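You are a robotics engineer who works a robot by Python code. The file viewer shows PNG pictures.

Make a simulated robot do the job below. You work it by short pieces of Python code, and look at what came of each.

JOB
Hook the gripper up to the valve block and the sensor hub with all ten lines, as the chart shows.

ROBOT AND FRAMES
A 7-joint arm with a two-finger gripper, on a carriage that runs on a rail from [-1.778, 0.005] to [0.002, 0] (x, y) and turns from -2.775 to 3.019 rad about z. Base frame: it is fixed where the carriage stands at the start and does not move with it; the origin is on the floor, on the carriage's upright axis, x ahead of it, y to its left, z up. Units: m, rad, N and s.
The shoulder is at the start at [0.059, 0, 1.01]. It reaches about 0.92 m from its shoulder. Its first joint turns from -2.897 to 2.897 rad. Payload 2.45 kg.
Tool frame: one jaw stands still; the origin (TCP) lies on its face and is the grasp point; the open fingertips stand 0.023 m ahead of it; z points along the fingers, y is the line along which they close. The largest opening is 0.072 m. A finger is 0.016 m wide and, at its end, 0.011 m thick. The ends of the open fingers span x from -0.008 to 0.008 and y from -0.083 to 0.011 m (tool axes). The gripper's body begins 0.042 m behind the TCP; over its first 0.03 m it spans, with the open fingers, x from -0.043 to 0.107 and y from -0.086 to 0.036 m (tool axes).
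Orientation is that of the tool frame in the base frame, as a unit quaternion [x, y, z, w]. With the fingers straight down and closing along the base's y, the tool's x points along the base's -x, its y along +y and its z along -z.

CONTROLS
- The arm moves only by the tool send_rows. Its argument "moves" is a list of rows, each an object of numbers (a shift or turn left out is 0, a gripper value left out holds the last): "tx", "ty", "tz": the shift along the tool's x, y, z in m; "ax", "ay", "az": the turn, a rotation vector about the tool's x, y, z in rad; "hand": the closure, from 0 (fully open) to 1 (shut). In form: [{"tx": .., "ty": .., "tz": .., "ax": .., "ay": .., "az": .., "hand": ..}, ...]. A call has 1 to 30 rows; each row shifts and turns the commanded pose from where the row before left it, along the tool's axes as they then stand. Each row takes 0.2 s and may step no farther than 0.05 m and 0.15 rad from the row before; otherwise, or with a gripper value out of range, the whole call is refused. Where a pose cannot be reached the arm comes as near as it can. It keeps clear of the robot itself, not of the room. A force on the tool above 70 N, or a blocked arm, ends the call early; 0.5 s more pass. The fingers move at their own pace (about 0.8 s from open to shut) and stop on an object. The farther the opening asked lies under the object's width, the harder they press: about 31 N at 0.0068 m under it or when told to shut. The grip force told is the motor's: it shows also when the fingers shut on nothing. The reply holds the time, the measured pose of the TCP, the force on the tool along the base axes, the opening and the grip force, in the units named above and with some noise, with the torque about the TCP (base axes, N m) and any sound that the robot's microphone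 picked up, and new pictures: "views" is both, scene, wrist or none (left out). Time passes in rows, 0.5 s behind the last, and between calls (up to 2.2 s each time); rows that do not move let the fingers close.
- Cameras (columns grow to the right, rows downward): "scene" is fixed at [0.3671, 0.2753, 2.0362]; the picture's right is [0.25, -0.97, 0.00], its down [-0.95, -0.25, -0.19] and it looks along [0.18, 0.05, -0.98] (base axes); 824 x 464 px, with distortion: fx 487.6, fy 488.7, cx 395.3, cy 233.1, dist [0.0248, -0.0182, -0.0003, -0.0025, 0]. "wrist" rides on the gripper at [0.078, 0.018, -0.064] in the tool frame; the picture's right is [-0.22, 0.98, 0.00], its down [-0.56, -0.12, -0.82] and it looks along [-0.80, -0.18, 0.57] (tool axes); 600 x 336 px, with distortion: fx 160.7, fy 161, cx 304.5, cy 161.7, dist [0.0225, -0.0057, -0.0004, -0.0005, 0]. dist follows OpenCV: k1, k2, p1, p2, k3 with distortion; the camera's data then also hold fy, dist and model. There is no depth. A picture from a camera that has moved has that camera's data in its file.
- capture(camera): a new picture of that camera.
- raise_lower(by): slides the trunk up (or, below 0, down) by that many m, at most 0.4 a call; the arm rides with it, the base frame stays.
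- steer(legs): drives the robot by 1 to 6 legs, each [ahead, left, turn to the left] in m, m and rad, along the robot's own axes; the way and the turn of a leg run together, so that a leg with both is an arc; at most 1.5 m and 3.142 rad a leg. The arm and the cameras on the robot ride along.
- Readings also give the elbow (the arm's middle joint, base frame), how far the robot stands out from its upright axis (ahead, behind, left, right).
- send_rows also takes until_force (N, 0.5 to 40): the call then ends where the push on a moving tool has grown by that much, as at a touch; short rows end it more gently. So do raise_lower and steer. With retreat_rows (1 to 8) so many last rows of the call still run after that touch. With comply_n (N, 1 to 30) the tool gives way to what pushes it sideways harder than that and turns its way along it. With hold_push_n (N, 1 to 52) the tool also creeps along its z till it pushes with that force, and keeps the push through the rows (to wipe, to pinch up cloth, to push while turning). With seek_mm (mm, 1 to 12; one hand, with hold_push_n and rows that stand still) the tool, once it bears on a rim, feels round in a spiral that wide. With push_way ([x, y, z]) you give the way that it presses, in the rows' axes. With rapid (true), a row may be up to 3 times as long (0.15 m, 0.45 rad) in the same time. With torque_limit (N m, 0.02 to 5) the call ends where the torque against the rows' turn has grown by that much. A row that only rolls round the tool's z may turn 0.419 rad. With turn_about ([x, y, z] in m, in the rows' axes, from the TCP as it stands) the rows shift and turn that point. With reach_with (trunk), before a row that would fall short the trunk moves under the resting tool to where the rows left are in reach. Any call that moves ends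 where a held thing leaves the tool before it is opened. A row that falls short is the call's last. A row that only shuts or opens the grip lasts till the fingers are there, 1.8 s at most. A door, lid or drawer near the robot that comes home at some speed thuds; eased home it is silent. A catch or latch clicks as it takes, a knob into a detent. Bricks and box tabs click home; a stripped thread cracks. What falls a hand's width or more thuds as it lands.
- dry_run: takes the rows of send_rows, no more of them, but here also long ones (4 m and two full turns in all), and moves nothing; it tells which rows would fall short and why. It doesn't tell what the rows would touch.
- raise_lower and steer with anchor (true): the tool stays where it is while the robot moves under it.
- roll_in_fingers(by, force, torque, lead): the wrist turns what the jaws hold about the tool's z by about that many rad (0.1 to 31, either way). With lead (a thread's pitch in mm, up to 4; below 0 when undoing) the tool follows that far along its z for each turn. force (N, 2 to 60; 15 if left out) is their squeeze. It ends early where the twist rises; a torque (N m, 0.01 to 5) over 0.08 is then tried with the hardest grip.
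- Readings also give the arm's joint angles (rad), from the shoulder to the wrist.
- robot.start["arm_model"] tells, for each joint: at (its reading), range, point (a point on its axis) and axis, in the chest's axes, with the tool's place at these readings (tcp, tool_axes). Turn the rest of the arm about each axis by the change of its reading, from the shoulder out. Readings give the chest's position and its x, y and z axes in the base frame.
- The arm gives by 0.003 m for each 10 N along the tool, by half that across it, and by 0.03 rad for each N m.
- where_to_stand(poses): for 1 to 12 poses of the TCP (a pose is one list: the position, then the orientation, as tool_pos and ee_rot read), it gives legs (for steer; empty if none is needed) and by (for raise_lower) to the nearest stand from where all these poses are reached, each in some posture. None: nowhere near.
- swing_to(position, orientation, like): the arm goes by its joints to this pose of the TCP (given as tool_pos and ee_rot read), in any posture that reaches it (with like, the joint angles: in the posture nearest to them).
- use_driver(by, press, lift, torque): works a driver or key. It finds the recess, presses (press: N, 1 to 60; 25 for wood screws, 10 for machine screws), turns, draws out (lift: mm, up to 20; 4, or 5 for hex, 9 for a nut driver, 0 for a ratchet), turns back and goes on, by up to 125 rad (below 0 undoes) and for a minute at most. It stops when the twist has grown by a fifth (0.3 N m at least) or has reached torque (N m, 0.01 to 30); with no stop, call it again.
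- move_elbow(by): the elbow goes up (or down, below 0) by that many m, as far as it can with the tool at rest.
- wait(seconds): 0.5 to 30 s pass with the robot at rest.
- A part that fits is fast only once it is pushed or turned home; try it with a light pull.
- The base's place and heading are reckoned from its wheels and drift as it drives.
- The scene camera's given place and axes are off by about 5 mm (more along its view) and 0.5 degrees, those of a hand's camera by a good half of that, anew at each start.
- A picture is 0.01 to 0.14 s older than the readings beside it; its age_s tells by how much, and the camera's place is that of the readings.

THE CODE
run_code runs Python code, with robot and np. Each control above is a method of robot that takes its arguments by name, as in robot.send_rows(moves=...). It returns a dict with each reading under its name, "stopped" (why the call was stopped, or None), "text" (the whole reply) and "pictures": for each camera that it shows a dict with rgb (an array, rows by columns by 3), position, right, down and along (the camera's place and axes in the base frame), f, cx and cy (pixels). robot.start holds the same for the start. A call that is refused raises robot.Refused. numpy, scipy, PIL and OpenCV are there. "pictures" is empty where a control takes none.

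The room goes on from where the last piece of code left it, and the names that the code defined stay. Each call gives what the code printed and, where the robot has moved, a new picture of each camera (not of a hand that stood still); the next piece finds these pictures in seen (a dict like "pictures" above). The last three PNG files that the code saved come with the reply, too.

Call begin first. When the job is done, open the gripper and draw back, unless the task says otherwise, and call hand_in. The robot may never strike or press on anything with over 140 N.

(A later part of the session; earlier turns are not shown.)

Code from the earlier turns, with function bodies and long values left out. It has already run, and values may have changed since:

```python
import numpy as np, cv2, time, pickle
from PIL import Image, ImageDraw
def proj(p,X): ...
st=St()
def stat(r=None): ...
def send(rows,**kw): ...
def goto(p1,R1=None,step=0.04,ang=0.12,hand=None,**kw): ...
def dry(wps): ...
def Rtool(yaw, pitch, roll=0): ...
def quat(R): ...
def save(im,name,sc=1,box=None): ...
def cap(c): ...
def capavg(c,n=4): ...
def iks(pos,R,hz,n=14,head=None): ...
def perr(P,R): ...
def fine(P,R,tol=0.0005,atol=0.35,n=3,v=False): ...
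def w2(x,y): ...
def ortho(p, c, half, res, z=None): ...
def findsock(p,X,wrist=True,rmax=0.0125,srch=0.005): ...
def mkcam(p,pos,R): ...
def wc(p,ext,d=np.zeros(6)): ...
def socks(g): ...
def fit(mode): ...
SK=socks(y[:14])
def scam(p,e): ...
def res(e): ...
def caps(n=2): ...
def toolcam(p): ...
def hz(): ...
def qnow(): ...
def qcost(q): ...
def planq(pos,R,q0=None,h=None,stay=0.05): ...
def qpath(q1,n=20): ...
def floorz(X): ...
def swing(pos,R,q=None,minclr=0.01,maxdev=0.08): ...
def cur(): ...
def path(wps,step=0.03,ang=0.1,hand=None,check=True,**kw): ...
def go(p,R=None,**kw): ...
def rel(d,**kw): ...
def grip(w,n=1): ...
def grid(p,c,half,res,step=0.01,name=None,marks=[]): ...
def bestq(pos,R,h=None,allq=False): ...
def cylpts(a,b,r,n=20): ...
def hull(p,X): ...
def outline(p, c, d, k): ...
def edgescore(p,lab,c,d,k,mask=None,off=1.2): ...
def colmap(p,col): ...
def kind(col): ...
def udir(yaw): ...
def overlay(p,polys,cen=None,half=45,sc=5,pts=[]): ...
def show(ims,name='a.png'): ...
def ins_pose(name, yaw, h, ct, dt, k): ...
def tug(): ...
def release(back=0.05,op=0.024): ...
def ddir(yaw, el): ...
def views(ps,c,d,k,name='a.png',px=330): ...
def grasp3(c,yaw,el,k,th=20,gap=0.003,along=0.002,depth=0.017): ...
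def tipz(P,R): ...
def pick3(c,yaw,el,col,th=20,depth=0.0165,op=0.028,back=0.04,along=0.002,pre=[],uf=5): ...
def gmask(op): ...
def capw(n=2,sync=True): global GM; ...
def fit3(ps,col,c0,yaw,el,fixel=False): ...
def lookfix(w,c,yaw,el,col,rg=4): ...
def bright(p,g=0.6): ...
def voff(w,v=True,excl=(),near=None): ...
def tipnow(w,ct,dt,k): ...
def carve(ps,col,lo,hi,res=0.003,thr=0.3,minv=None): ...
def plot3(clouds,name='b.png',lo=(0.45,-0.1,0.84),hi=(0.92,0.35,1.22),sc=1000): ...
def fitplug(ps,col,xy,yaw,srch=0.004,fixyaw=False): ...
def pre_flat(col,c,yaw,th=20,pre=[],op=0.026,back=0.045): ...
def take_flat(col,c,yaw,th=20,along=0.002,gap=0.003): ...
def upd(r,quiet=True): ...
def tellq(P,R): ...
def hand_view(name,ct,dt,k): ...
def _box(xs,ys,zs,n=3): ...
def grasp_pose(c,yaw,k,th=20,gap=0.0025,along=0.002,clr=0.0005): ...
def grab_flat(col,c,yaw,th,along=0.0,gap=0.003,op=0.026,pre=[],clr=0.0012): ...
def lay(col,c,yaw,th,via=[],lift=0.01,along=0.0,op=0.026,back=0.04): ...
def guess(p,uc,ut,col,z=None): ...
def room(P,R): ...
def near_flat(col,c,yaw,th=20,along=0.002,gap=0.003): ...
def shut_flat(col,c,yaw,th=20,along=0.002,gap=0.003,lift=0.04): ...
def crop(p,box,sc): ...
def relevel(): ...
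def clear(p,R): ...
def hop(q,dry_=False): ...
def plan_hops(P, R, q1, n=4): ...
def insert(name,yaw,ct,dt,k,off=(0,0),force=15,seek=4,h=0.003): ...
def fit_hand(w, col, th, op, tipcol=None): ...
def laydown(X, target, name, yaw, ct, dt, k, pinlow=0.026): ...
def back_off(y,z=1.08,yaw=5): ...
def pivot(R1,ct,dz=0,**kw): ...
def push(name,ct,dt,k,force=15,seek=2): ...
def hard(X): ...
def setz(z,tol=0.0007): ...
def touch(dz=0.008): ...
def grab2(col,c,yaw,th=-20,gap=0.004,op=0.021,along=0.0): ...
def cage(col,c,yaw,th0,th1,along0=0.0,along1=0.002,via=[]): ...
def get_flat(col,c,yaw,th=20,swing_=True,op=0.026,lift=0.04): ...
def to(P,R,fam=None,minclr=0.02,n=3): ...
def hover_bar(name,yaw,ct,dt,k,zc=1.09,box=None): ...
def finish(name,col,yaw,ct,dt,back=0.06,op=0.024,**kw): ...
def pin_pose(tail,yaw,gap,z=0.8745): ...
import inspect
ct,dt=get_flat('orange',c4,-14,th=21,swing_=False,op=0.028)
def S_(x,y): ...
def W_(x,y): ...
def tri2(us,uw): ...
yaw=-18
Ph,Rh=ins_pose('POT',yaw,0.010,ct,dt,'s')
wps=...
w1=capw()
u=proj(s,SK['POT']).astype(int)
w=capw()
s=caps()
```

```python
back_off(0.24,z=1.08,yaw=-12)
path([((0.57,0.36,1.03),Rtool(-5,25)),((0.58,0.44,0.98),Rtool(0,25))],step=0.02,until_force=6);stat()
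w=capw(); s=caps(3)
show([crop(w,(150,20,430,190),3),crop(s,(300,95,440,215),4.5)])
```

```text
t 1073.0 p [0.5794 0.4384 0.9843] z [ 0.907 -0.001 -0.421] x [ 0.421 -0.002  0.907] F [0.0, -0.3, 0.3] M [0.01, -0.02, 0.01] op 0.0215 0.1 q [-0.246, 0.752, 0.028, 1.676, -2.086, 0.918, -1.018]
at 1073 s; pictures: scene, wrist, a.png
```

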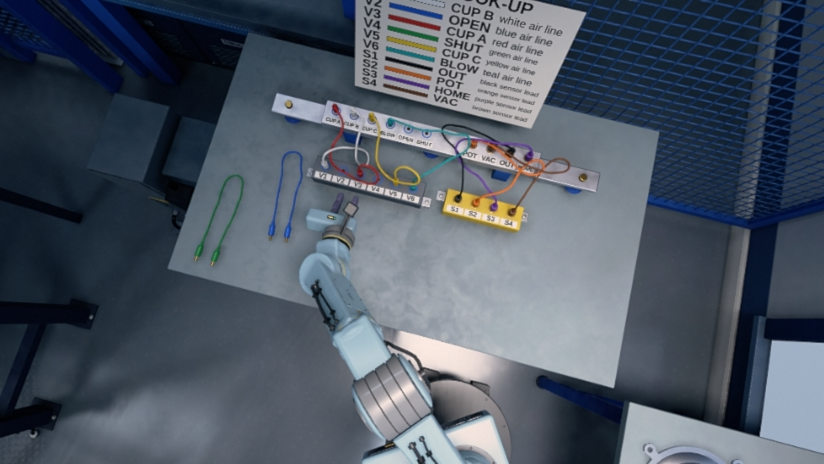

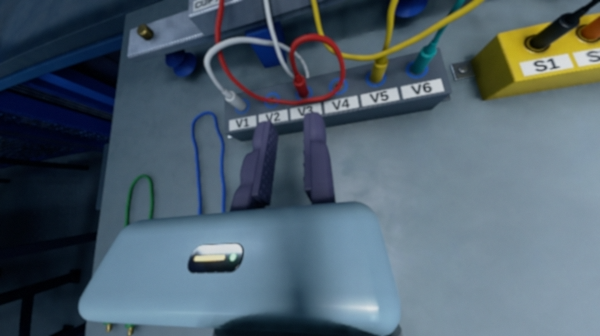

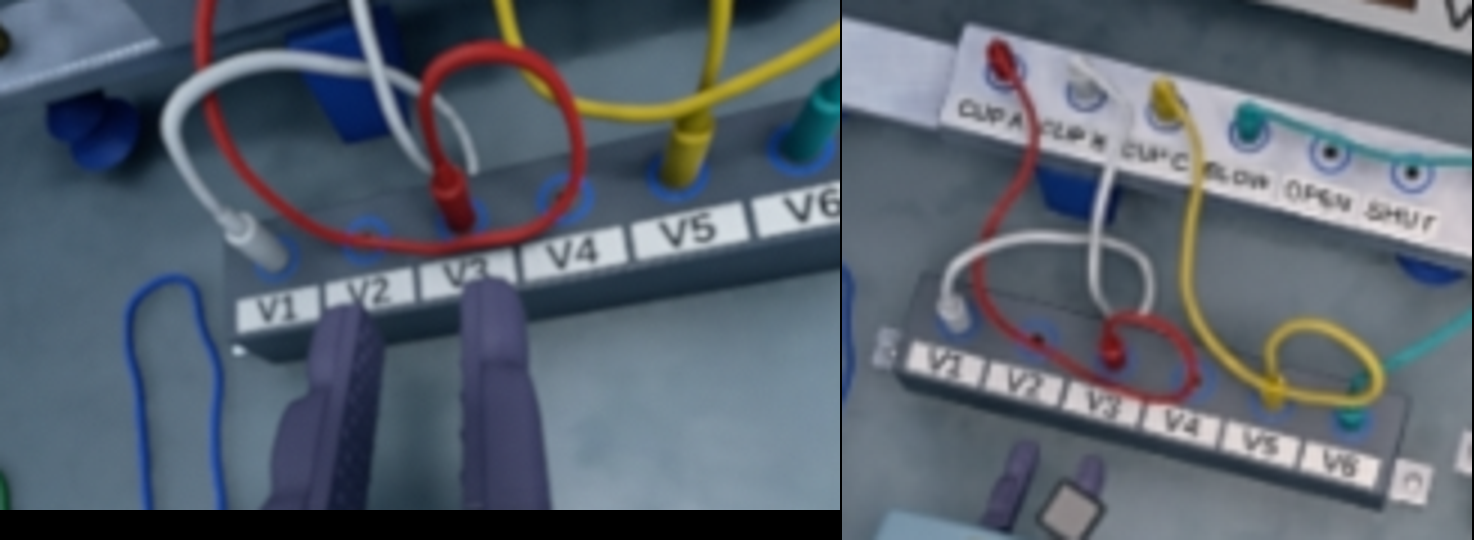

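```python
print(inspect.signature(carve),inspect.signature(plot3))
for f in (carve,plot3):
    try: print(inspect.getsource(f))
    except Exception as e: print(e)
wa=w
go((0.60,0.46,0.935),Rtool(0,15),step=0.015,until_force=5);wb=capw()
go((0.59,0.52,0.935),Rtool(-5,15),step=0.015,until_force=5);wc=capw();stat()
show([crop(wb,(170,10,430,170),2.8),crop(wc,(220,10,480,170),2.8)])
```

```text
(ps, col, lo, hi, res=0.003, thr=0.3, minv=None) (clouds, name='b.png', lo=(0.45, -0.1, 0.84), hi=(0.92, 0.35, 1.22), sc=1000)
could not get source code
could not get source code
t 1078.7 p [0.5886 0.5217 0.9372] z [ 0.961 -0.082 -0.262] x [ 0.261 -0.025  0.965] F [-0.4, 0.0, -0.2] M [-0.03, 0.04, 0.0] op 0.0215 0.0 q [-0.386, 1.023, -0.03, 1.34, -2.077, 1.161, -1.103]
at 1079 s; pictures: scene, wrist, a.png
```

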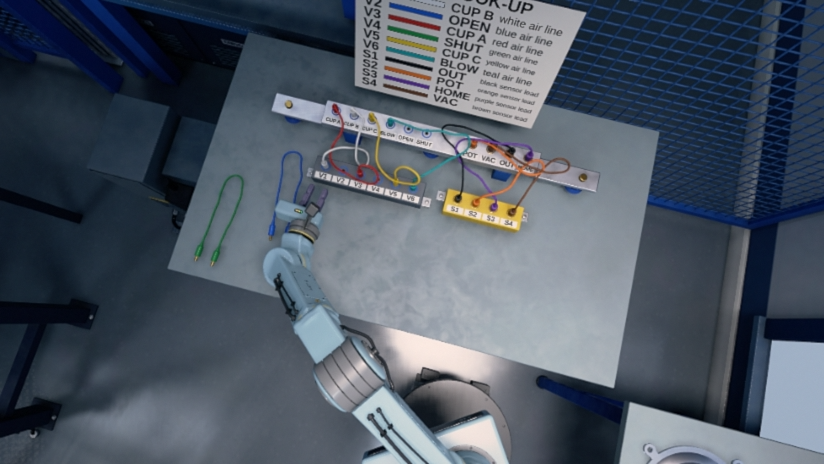

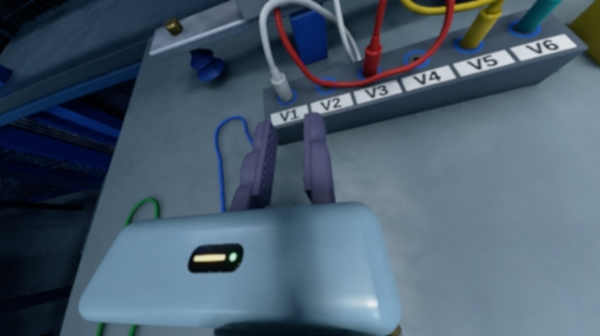

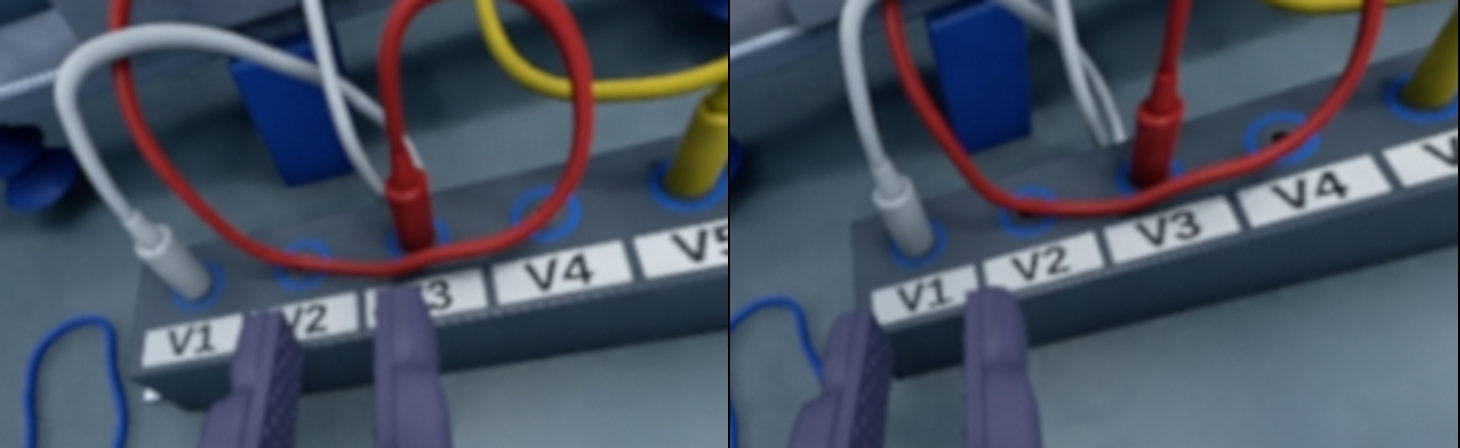

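```python
lo=(0.63,0.30,0.85);hi=(0.83,0.58,1.04)
cl_={}
for col in ('red','white','yellow'):
    try:
        cl_[col]=carve([s,wa,wb],col,lo,hi,res=0.002)
        print(col,len(cl_[col]))
    except Exception as e: print(col,e)
X=cl_['red']
for y in np.arange(0.39,0.55,0.01):
    m=np.abs(X[:,1]-y)<0.0015
    Y=X[m&(X[:,0]<0.72)]
    if len(Y):
        lo_=Y[Y[:,2]<Y[:,2].min()+0.008].mean(0);hi_=Y[Y[:,2]>Y[:,2].max()-0.008].mean(0);print(round(y,2),lo_.round(3),hi_.round(3))
plot3({'red':cl_['red'],'yellow':cl_['yellow']},lo=lo,hi=hi,sc=2000)
```

```text
red 19253
white 149395
yellow 22046
0.39 [0.706 0.39  0.867] [0.683 0.39  0.924]
0.4 [0.708 0.4   0.853] [0.671 0.4   0.934]
0.41 [0.698 0.41  0.854] [0.672 0.41  0.951]
0.42 [0.695 0.42  0.852] [0.682 0.42  0.954]
0.43 [0.667 0.43  0.888] [0.684 0.43  0.956]
0.44 [0.668 0.44  0.888] [0.641 0.44  0.979]
0.45 [0.709 0.45  0.853] [0.67  0.45  0.956]
0.46 [0.705 0.46  0.853] [0.674 0.46  0.904]
0.47 [0.695 0.47  0.852] [0.661 0.47  0.904]
0.48 [0.68  0.48  0.876] [0.662 0.48  0.906]
0.49 [0.682 0.49  0.878] [0.648 0.49  0.983]
0.5 [0.684 0.5   0.88 ] [0.659 0.5   0.972]
0.51 [0.686 0.51  0.884] [0.673 0.51  0.962]
0.52 [0.694 0.52  0.881] [0.708 0.52  0.958]
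0.53 [0.705 0.53  0.875] [0.704 0.53  0.94 ]
0.54 [0.717 0.54  0.87 ] [0.71  0.54  0.902]
at 1079 s; pictures: b.png
```

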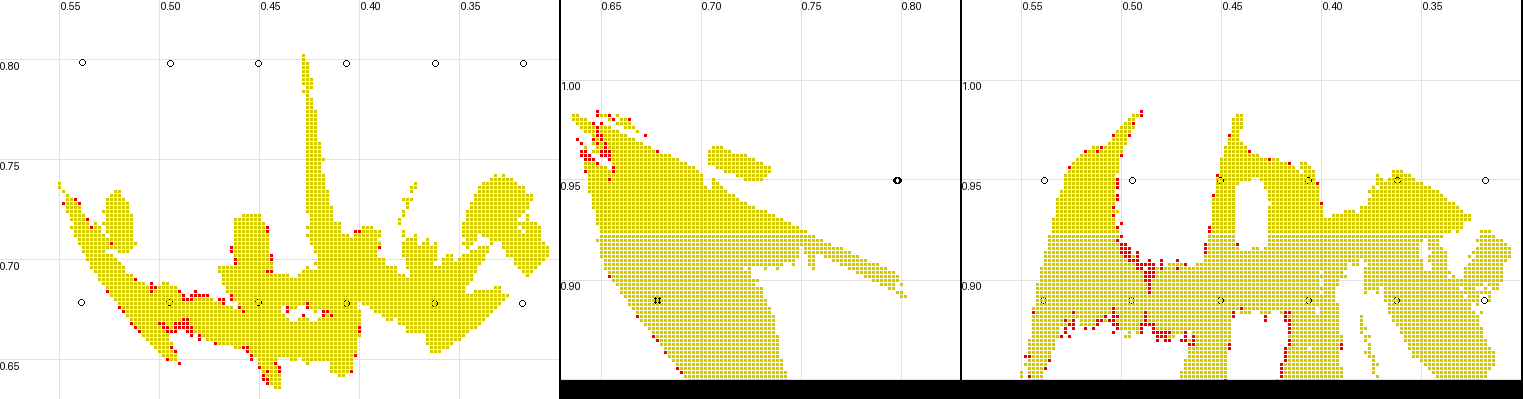

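```python
import cv2
def redmask(p):
    a=p['rgb'].astype(float);return (a[...,0]-np.maximum(a[...,1],a[...,2]))
def vote(ps,fn,lo,hi,res=0.0015):
    G=np.stack(np.meshgrid(*[np.arange(a,b,res) for a,b in zip(lo,hi)],indexing='ij'),-1).reshape(-1,3)
    sc=np.full(len(G),1e9)
    for p in ps:
        M=fn(p).astype(np.float32);U=np.atleast_2d(proj(p,G));H,W=M.shape
        ok=(U[:,0]>=0)&(U[:,0]<W-1)&(U[:,1]>=0)&(U[:,1]<H-1)
        from scipy.ndimage import map_coordinates
        v=map_coordinates(M,[U[:,1],U[:,0]],order=1);v[~ok]=1e9
        sc=np.minimum(sc,v)
    return G,sc
G,sc=vote([s,wa,wb,wc],redmask,(0.64,0.38,0.888),(0.75,0.56,1.0))
X=G[(sc>12)&(sc<1e8)];print(len(X))
for y in np.arange(0.39,0.55,0.01):
    Y=X[np.abs(X[:,1]-y)<0.001]
    if len(Y):
        lo_=Y[Y[:,2]<Y[:,2].min()+0.008].mean(0);hi_=Y[Y[:,2]>Y[:,2].max()-0.008].mean(0);print(round(y,2),lo_.round(3),hi_.round(3))
plot3({'red':X},lo=(0.63,0.35,0.86),hi=(0.8,0.58,1.02),sc=2200)
```

```text
19065
0.39 [0.688 0.39  0.92 ] [0.669 0.39  0.995]
0.4 [0.692 0.4   0.919] [0.669 0.399 0.996]
0.41 [0.672 0.41  0.892] [0.683 0.41  0.995]
0.42 [0.666 0.42  0.893] [0.702 0.421 0.995]
0.43 [0.663 0.43  0.894] [0.673 0.43  0.996]
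0.44 [0.664 0.44  0.894] [0.665 0.44  0.997]
0.45 [0.68  0.451 0.892] [0.678 0.451 0.948]
0.46 [0.665 0.46  0.892] [0.661 0.46  0.9  ]
0.47 [0.669 0.47  0.891] [0.666 0.47  0.895]
0.48 [0.672 0.48  0.892] [0.669 0.481 0.897]
0.49 [0.675 0.49  0.892] [0.65  0.49  0.992]
0.5 [0.678 0.5   0.894] [0.739 0.5   0.997]
0.51 [0.679 0.511 0.905] [0.711 0.511 0.995]
0.52 [0.685 0.52  0.921] [0.718 0.52  0.959]
at 1079 s; pictures: b.png
```

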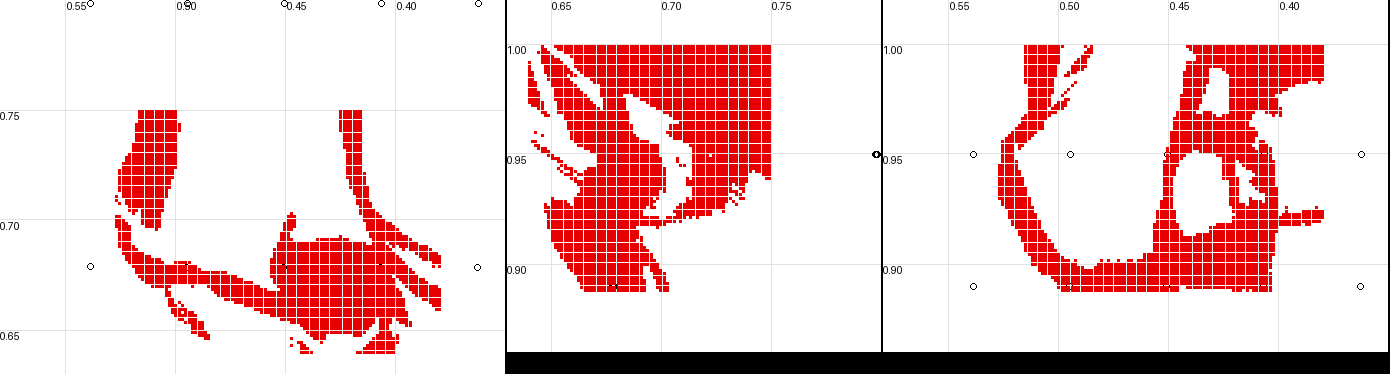

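```python
cr=np.array([0.6725,0.484,0.8925]);yr=-108
def cord_pose(c,yaw,th,gap=0.005,top=0.89,clr=0.0005):
    R=Rtool(yaw,90+th);t=np.radians(th);low=0.023*np.cos(t)+0.008*abs(np.sin(t));h=low+clr
    return np.array([c[0],c[1],top+h])+udir(yaw)*((h-(c[2]-top))*np.tan(t))+R[:,1]*gap,R
for th in (-5,-12,-20):
    P,R=cord_pose(cr,yr,th);print(th,P.round(3),room(P,R),[(round(c_,2),q.round(2)) for c_,q in bestq(P,R,allq=True)])
    P2=P+[0.045,0,0.08];print('   ',room(P2,R),[(round(c_,2),q.round(2)) for c_,q in bestq(P2,R,allq=True)])
```

```text
-5 [0.668 0.487 0.914] {'cam': (0.09, [0.642, 0.414, 0.98]), 'body': (0.006, [0.678, 0.459, 0.958]), 'wrist': (0.033, [0.684, 0.536, 0.985])} []
    {'cam': (0.162, [0.657, 0.425, 1.052]), 'body': (0.044, [0.805, 0.491, 1.034]), 'wrist': (0.176, [0.701, 0.536, 1.066])} []
-12 [0.669 0.49  0.915] {'cam': (0.093, [0.643, 0.418, 0.983]), 'body': (-0.0, [0.762, 0.498, 0.95]), 'wrist': (0.027, [0.688, 0.547, 0.979])} []
    {'cam': (0.123, [0.676, 0.442, 1.075]), 'body': (0.04, [0.807, 0.498, 1.03]), 'wrist': (0.113, [0.682, 0.531, 1.065])} []
-20 [0.67  0.493 0.915] {'cam': (0.103, [0.647, 0.431, 0.993]), 'body': (-0.007, [0.674, 0.535, 0.945]), 'wrist': (0.08, [0.691, 0.558, 0.97])} []
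    {'cam': (0.119, [0.673, 0.442, 1.071]), 'body': (0.04, [0.806, 0.493, 1.03]), 'wrist': (0.106, [0.765, 0.53, 1.056])} []
at 1079 s; pictures: none, as the robot has not moved
```

```python
cr=np.array([0.6745,0.489,0.8925])
for yr in (35,45,55):
  for th in (-35,-45,-55):
    P,R=cord_pose(cr,yr,th);L=bestq(P,R,allq=True);P2=P+[0.045,0,0.08];L2=bestq(P2,R,allq=True)
    print(yr,th,P.round(3),{k:v for k,v in room(P,R).items() if k!='cam'},[(round(c_,2),q.round(2)) for c_,q in L[:1]],len(L2))
```

```text
35 -35 [0.665 0.476 0.914] {'body': (0.004, [0.668, 0.451, 0.956]), 'wrist': (0.044, [0.669, 0.447, 0.996])} [(0.18, array([-0.21,  1.  , -0.33,  1.15, -2.46, -0.52, -0.22]))] 1
35 -45 [0.661 0.473 0.912] {'body': (0.042, [0.649, 0.421, 0.932]), 'wrist': (0.075, [0.643, 0.406, 0.965])} [(0.16, array([ 0.07,  0.95,  0.23,  1.32, -1.1 ,  0.2 , -2.26]))] 2
35 -55 [0.657 0.47  0.91 ] {'body': (0.033, [0.642, 0.417, 0.923]), 'wrist': (0.066, [0.585, 0.42, 0.916])} [(0.13, array([-0.19,  0.94, -0.23,  1.45, -0.36, -0.25, -2.5 ]))] 2
45 -35 [0.667 0.475 0.914] {'body': (0.004, [0.674, 0.45, 0.956]), 'wrist': (0.044, [0.677, 0.447, 0.996])} [(0.1, array([-0.11,  1.  , -0.18,  1.13, -2.45, -0.54, -0.44]))] 1
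45 -45 [0.664 0.471 0.912] {'body': (0.01, [0.673, 0.449, 0.962]), 'wrist': (0.066, [0.65, 0.397, 0.956])} [(0.07, array([-0.05,  0.95, -0.07,  1.3 , -2.04, -0.25, -1.07]))] 2
45 -55 [0.66  0.468 0.91 ] {'body': (0.021, [0.65, 0.406, 0.911]), 'wrist': (0.063, [0.649, 0.392, 0.953])} [(0.03, array([-0.04,  0.93, -0.05,  1.43, -0.75, -0.31, -2.34]))] 2
55 -35 [0.67  0.474 0.914] {'body': (-0.004, [0.675, 0.441, 0.948]), 'wrist': (0.044, [0.684, 0.448, 0.996])} [(0.03, array([-0.02,  1.01, -0.05,  1.09, -2.45, -0.61, -0.62]))] 1
55 -45 [0.667 0.47  0.912] {'body': (0.0, [0.674, 0.441, 0.952]), 'wrist': (0.05, [0.644, 0.39, 0.94])} [(0.01, array([ 0.03,  0.97,  0.01,  1.26, -2.03, -0.38, -1.2 ]))] 1
55 -55 [0.664 0.465 0.91 ] {'body': (0.021, [0.642, 0.419, 0.911]), 'wrist': (0.042, [0.65, 0.382, 0.932])} [(0.01, array([ 0.03,  0.95, -0.01,  1.38, -1.16, -0.43, -2.03]))] 1
at 1079 s; pictures: none, as the robot has not moved
```

```python
yr=45;th=-42
P,R=cord_pose(cr,yr,th,gap=0.007);print(P,room(P,R))
path([((0.56,0.46,1.0),Rtool(5,25))],step=0.02)
to(P-R[:,2]*0.07+[0,0,0.02],R,'neg',n=4);stat()
print(dry([(P-R[:,2]*0.03,R),(P,R),(P+[0,0,0.11],R),(P+[0.05,-0.01,0.11],R),(P+[0.06,-0.01,0.06],R)]))
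path([(P-R[:,2]*0.035+[0,0,0.003],R)],step=0.01,hand=1-0.016/0.072,until_force=4);stat()
w=capw()
I=Image.fromarray(crop(w,(200,20,420,180),4));D=ImageDraw.Draw(I)
for X in (cr,SK['V2']):
    u=(proj(w,X)-[200,20]+0.5)*4;D.ellipse([u[0]-4,u[1]-4,u[0]+4,u[1]+4],outline='yellow')
show([np.array(I)])
```

```text
[0.6664 0.471  0.9129] {'cam': (0.06, [0.687, 0.448, 1.012]), 'body': (0.011, [0.677, 0.45, 0.963]), 'wrist': (0.061, [0.643, 0.396, 0.951])}
t 1084.8 p [0.6341 0.4384 0.9851] z [ 0.473  0.473 -0.743] x [0.524 0.527 0.669] F [-0.5, 0.4, -0.5] M [-0.02, 0.03, 0.0] op 0.0215 0.0 q [-0.028, 0.756, -0.054, 1.44, -2.379, -0.33, -0.721]
every row is in reach
t 1087.2 p [0.6494 0.4544 0.9421] z [ 0.473  0.473 -0.743] x [0.524 0.527 0.669] F [0.4, 0.7, 0.6] M [-0.02, -0.01, -0.02] op 0.0156 0.2 q [-0.024, 0.864, -0.037, 1.36, -2.365, -0.293, -0.754]
at 1087 s; pictures: scene, wrist, a.png
```

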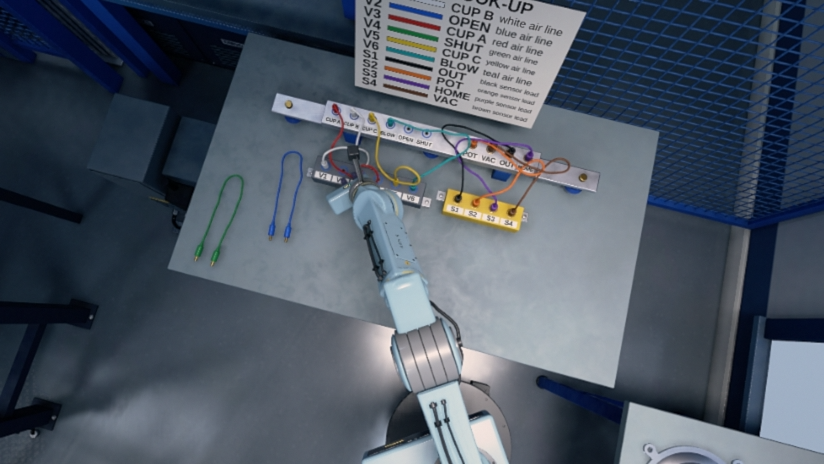

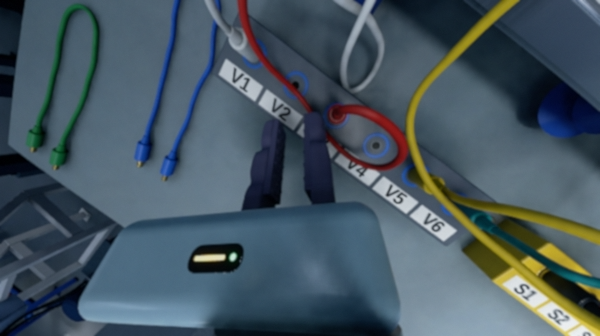

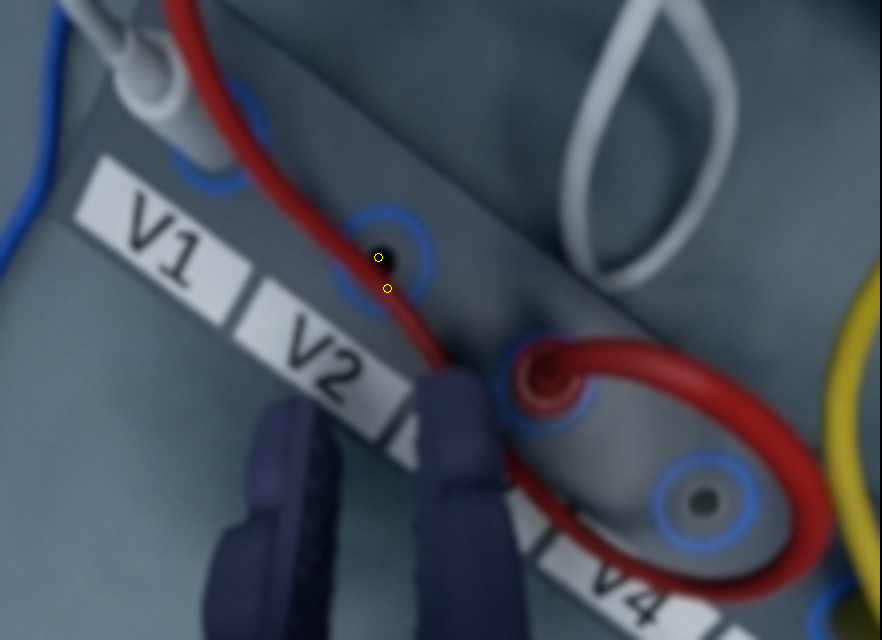

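```python
P,R=cord_pose(cr+udir(yr)*0.006,yr,th,gap=0.008)
path([(P+[0,0,0.02]-udir(yr)*0.006,R),(P+[0,0,0.004],R)],step=0.005,hand=1-0.018/0.072,until_force=4);stat();w1=capw()
w2=touch(0.007)
show([crop(w1,(220,50,380,180),4),crop(w2,(220,50,380,180),4)])
```

```text
t 1089.7 p [0.6713 0.4746 0.9157] z [ 0.473  0.473 -0.743] x [0.526 0.525 0.669] F [0.1, 0.5, 0.3] M [0.0, 0.04, 0.02] op 0.0177 0.0 q [-0.056, 0.974, -0.086, 1.211, -2.351, -0.342, -0.702]
  STOP: stopped in row 7: the force on the tool changed by as much as was asked; th
  touch at 0.9135 tips 0.891 True
at 1092 s; pictures: scene, wrist, a.png
```

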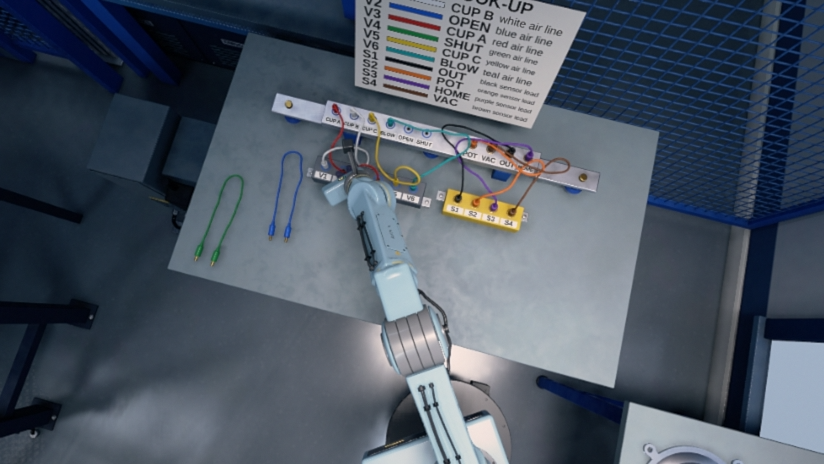

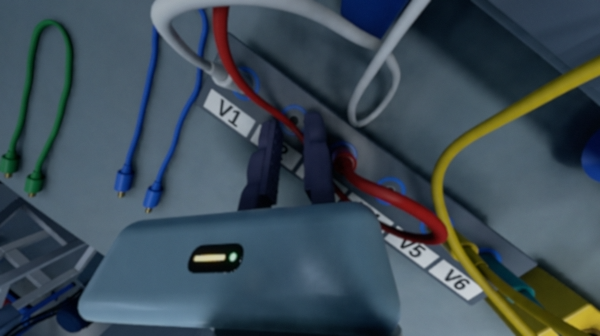

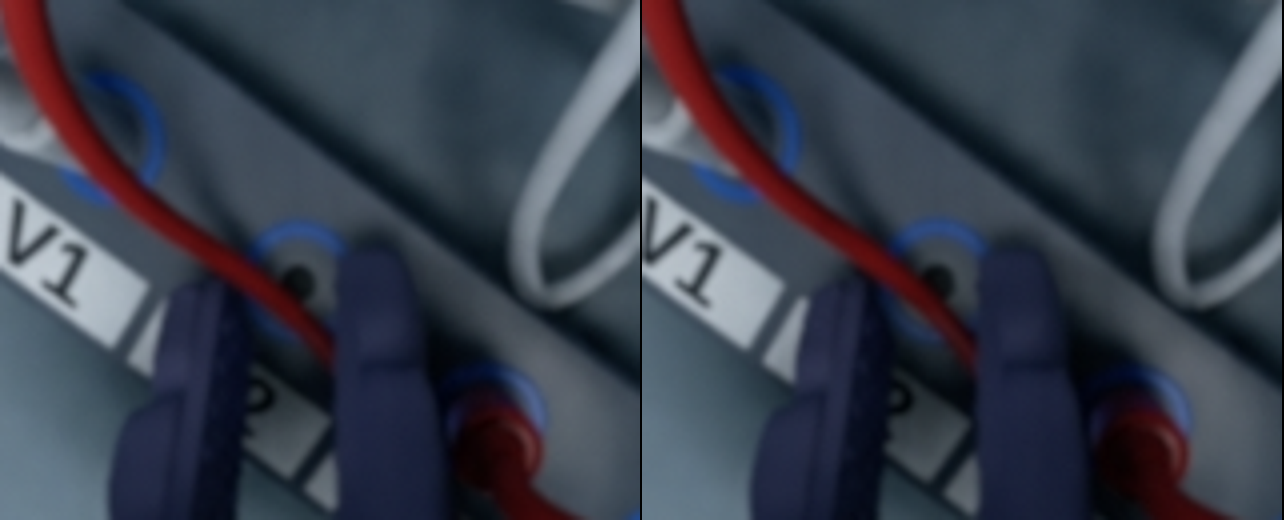

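```python
p,R=cur();rel([0,0,0.0004]-R[:,1]*0.003)
grip(0.002);stat()
r=go(cur()[0]+[-0.004,0.004,0.025],R,step=0.005,until_force=3);stat();w=capw();s=caps()
show([crop(w,(200,30,460,220),3),crop(s,(300,115,420,215),5)])
```

```text
t 1092.6 p [0.6699 0.4775 0.912 ] z [ 0.473  0.473 -0.743] x [0.524 0.527 0.669] F [0.2, -1.2, 0.3] M [-0.01, 0.0, 0.02] op 0.0044 9.4 q [-0.058, 0.977, -0.084, 1.218, -2.349, -0.332, -0.709]
t 1094.2 p [0.6647 0.4818 0.9379] z [ 0.473  0.473 -0.743] x [0.524 0.527 0.669] F [0.1, -1.0, -0.6] M [-0.04, -0.02, -0.01] op 0.0044 9.2 q [-0.093, 0.942, -0.131, 1.213, -2.344, -0.382, -0.653]
at 1094 s; pictures: scene, wrist, a.png
```

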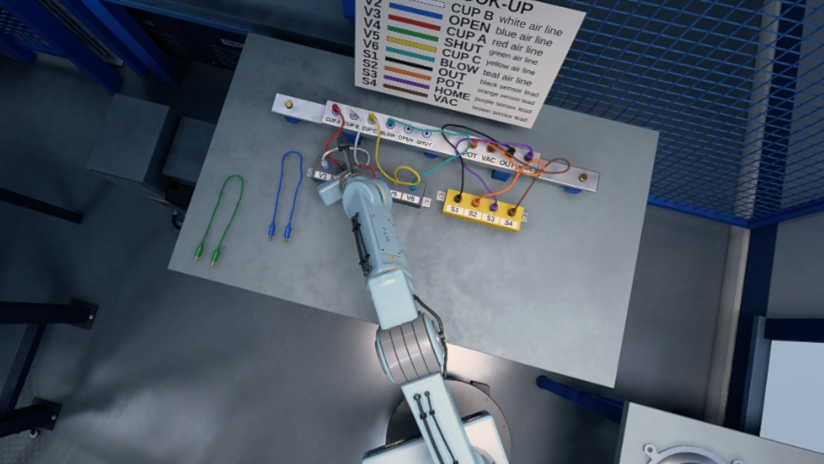

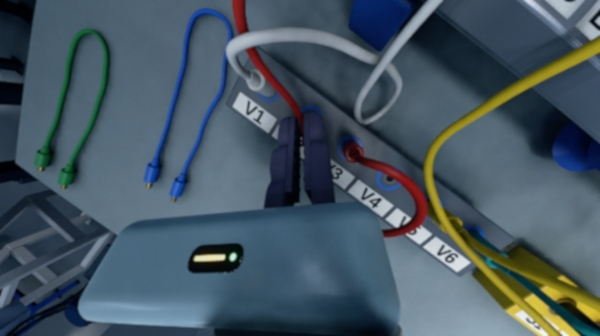

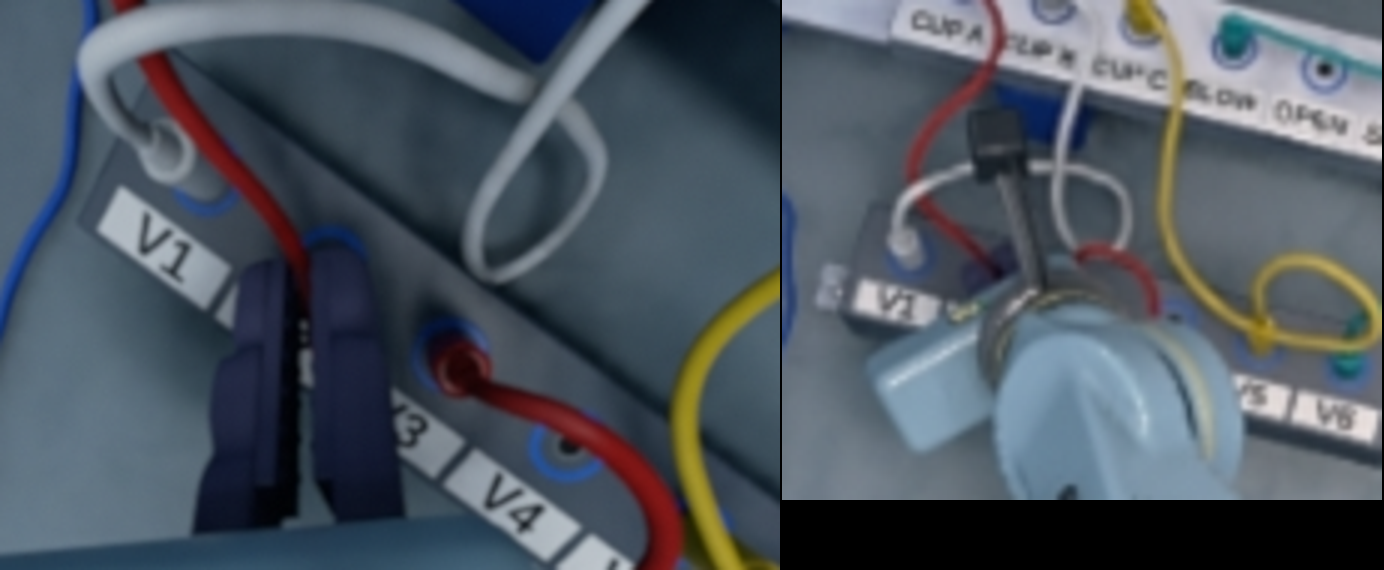

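```python
p,R=cur()
r=path([(p+[0,-0.005,0.04],R),(p+[0.01,-0.02,0.085],Rtool(60,48))],step=0.008,until_force=3.5);stat();w=capw();s=caps()
show([crop(w,(200,30,500,260),2.6),crop(s,(300,115,420,215),5)])
```

```text
t 1098.3 p [0.6753 0.4601 1.0218] z [ 0.341  0.579 -0.741] x [0.373 0.64  0.672] F [0.0, -0.5, -0.5] M [0.01, 0.02, 0.03] op 0.0044 9.7 q [0.042, 0.866, -0.028, 1.093, -2.306, -0.717, -0.764]
at 1098 s; pictures: scene, wrist, a.png
```

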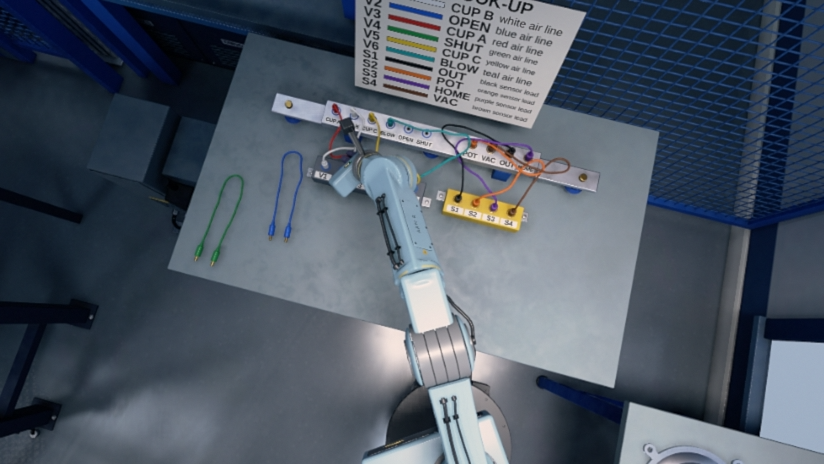

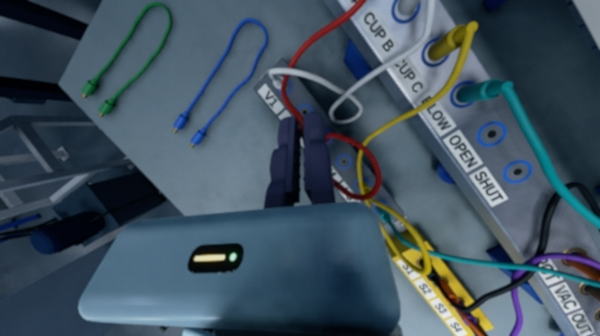

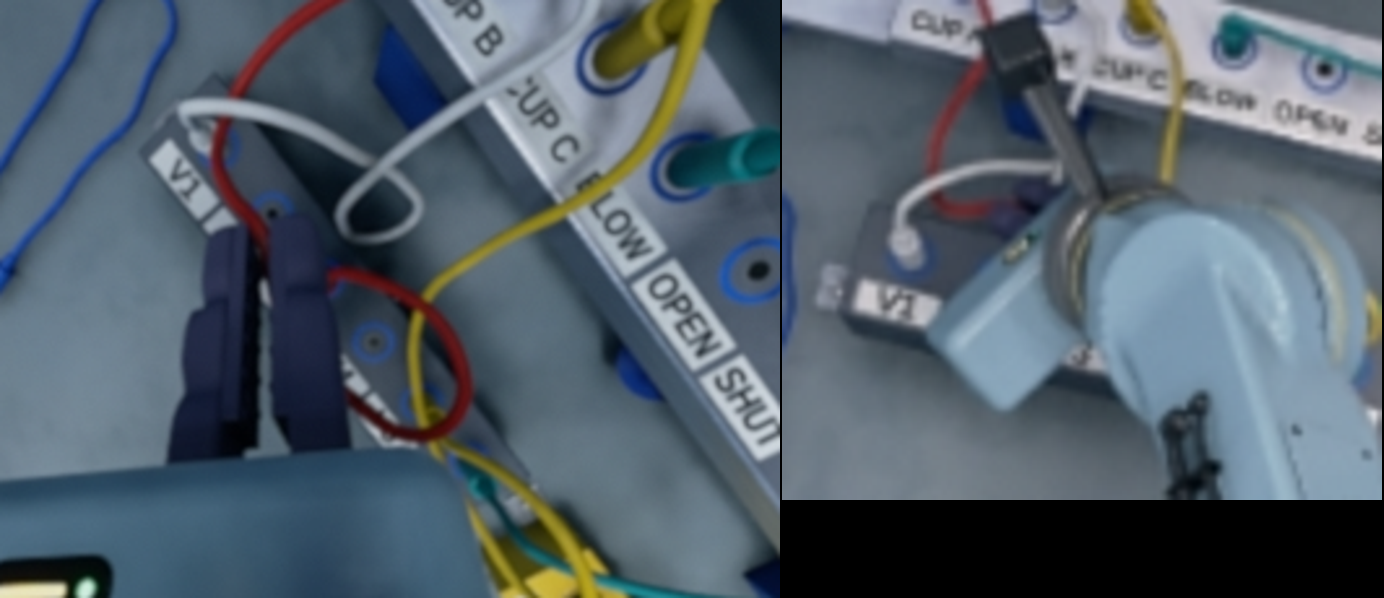

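```python
R2=Rtool(62,42)
wps=[(np.array([0.705,0.452,1.02]),Rtool(62,45)),(np.array([0.735,0.455,1.005]),R2),(np.array([0.738,0.462,0.975]),R2)]
for a in wps: print(room(*a))
print(dry(wps))
r=path(wps,step=0.008,until_force=3.5);stat();w=capw();s=caps()
show([crop(w,(170,30,470,260),2.6),crop(s,(300,115,420,215),5)])
```

```text
{'cam': (0.264, [0.746, 0.455, 1.114]), 'body': (0.108, [0.668, 0.449, 1.06]), 'wrist': (0.091, [0.678, 0.372, 1.043])}
{'cam': (0.15, [0.773, 0.454, 1.1]), 'body': (0.071, [0.676, 0.44, 1.023]), 'wrist': (0.086, [0.686, 0.363, 1.038])}
{'cam': (0.12, [0.776, 0.461, 1.07]), 'body': (0.041, [0.667, 0.454, 0.993]), 'wrist': (0.064, [0.685, 0.363, 1.016])}
every row is in reach
t 1102.6 p [0.7376 0.4635 0.977 ] z [ 0.346  0.655 -0.672] x [0.314 0.594 0.741] F [-0.3, -0.1, -0.5] M [-0.03, 0.0, 0.0] op 0.0044 9.6 q [0.127, 1.094, 0.044, 0.791, -2.227, -0.773, -0.871]
at 1103 s; pictures: scene, wrist, a.png
```

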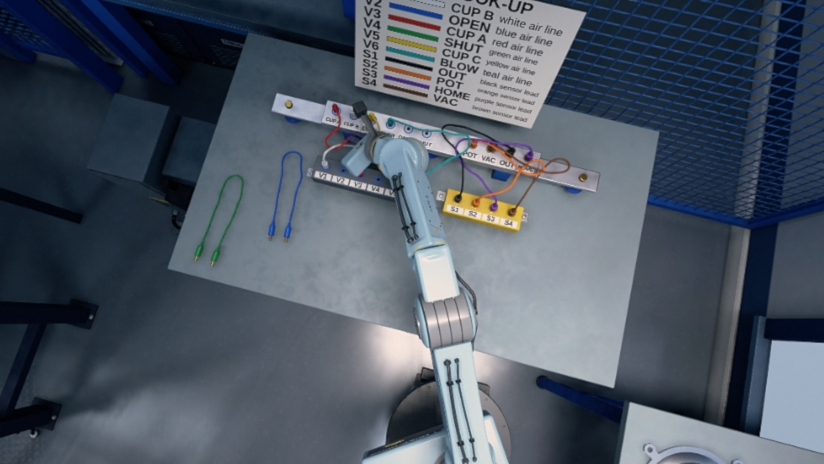

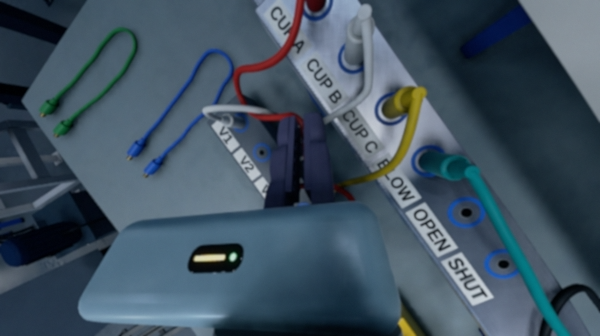

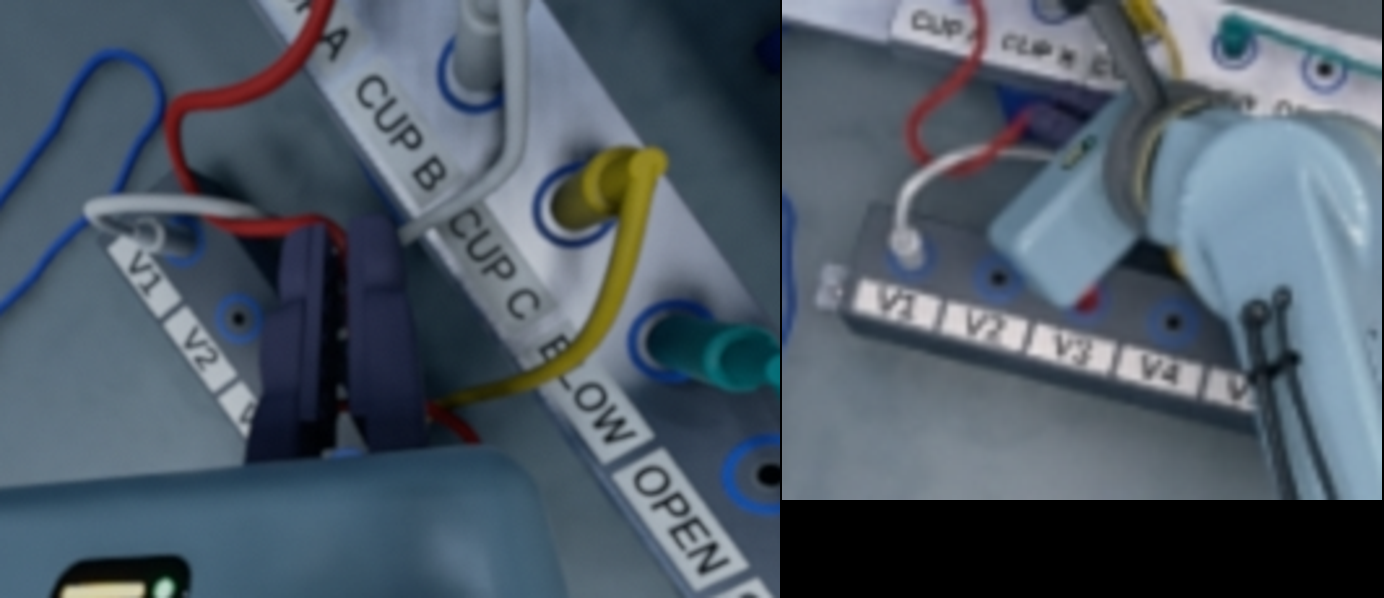

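```python
p,R=cur();r=go(p+[-0.005,0,-0.02],R,step=0.006,until_force=3.5)
grip(0.014);upd(robot.wait(seconds=1))
p,R=cur();path([(p-R[:,2]*0.04+[0,0,0.02],R),(np.array([0.66,0.42,1.07]),Rtool(45,45)),(np.array([0.56,0.42,1.05]),Rtool(35,55))],step=0.012,until_force=4)
upd(robot.wait(seconds=3));stat();w=capw();s=caps()
show([crop(w,(200,0,500,180),2.8),crop(s,(300,95,440,215),4.5)])
```

```text
t 1118.8 p [0.5603 0.4197 1.0501] z [ 0.474  0.335 -0.815] x [0.668 0.466 0.58 ] F [0.2, -0.6, 0.7] M [-0.03, 0.02, 0.0] op 0.0145 0.1 q [-0.393, 0.578, -0.468, 1.599, -2.454, -0.511, -0.272]
at 1119 s; pictures: scene, wrist, a.png
```

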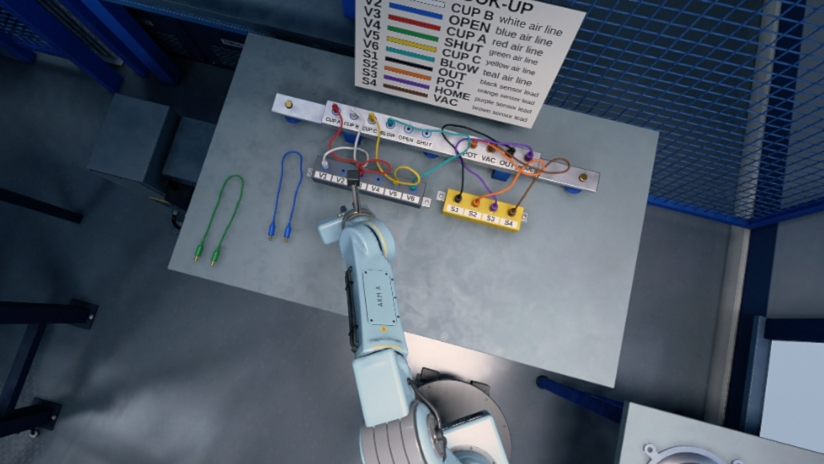

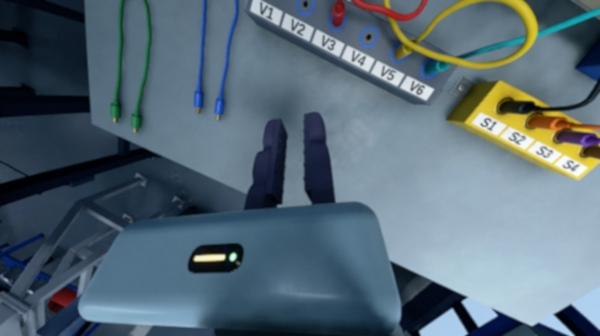

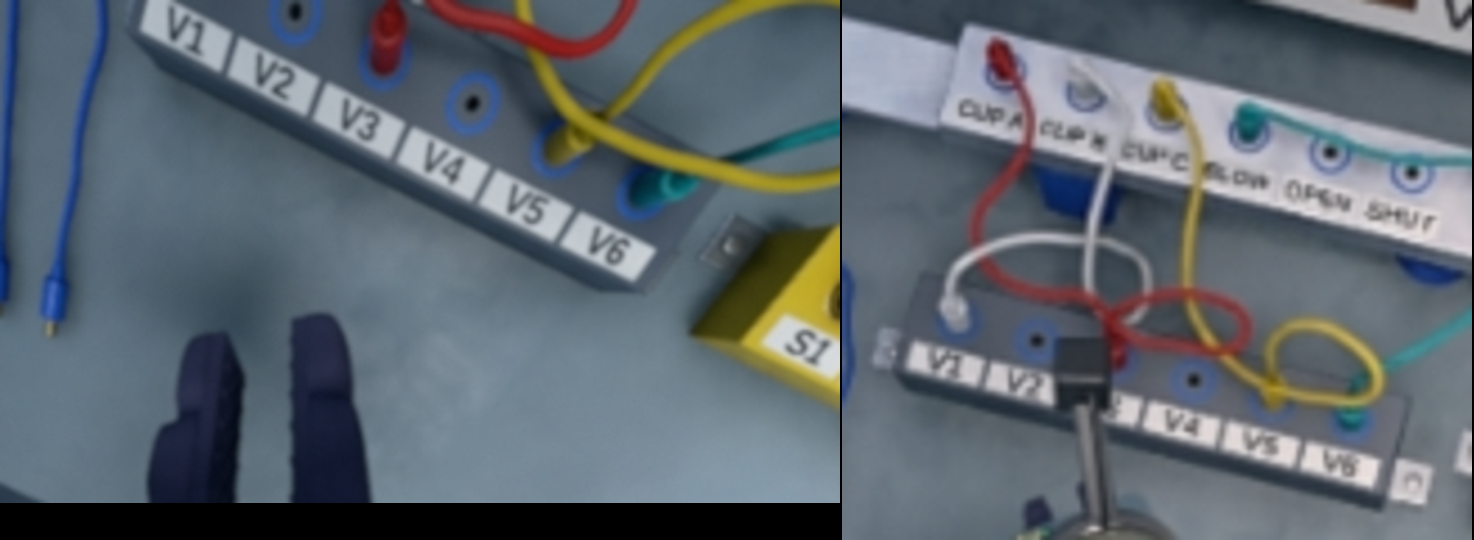

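```python
c,yw,sc=fitplug([s],'blue',(0.497,0.629),5);print(c,yw,sc)
c2,y2,sc=fitplug([s,w],'blue',(0.497,0.629),5);print(c2,y2,sc)
th=-25
Pg,Rg=grasp_pose(c,yw,'a',th,gap=0.004,along=0);print(Pg,room(Pg,Rg),[(round(c_,2),q.round(2)) for c_,q in bestq(Pg,Rg,allq=True)])
wps=[(Pg-Rg[:,2]*0.10+[0,-0.02,0.02],Rg),(Pg-Rg[:,2]*0.045,Rg)]
print(dry(wps+[(Pg,Rg)]))
```

```text
[0.4985 0.6301 0.8566] 7.987941460668155 0.5501559391617775
[0.4982 0.6301 0.8566] 6.1201998297254505 0.5455967627465725
[0.4916 0.6185 0.8747] {'cam': (0.105, [0.549, 0.592, 0.955]), 'body': (0.051, [0.437, 0.698, 0.901]), 'wrist': (0.074, [0.42, 0.608, 0.924])} [(0.02, array([-0.42,  1.1 ,  0.03,  0.97, -0.74,  0.98, -2.25])), (0.39, array([-0.71,  1.19, -0.71,  0.97, -2.47, -0.96,  0.94]))]
every row is in reach
at 1119 s; pictures: scene, wrist
```

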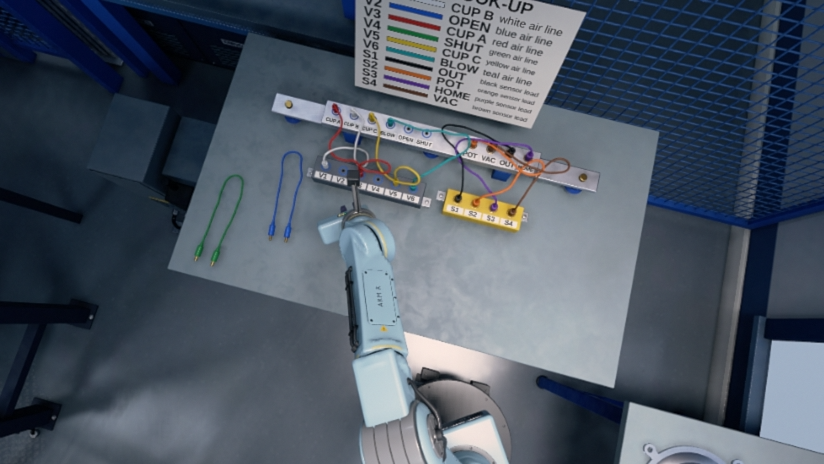

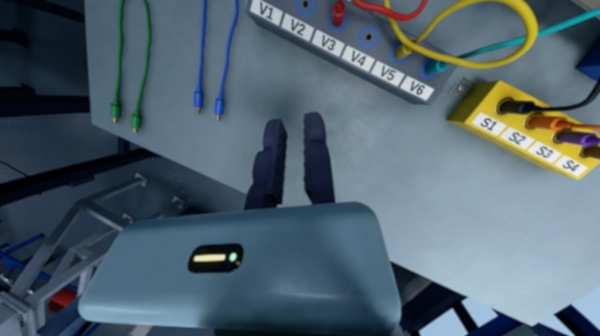

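```python
to(Pg-Rg[:,2]*0.10,Rg,None,n=5);stat()
path([(Pg-Rg[:,2]*0.04,Rg)],step=0.02,hand=1-0.023/0.072,until_force=5)
w=capw();c3,y3,sc=fitplug([w],'blue',c[:2],yw);print((c3-c)*1e3,y3,sc)
show(views([w],c3,ddir(y3,0),'a',None))
```

```text
t 1125.3 p [0.4495 0.6132 0.9654] z [ 0.417  0.059 -0.907] x [0.898 0.128 0.421] F [-0.7, 0.0, -1.1] M [-0.02, 0.04, -0.03] op 0.0145 0.0 q [-0.463, 0.908, 0.033, 1.087, -0.756, 1.08, -2.278]
[-1.686  -1.0931  0.    ] 6.760779503663472 0.6196347477582834
at 1128 s; pictures: scene, wrist, a.png
```

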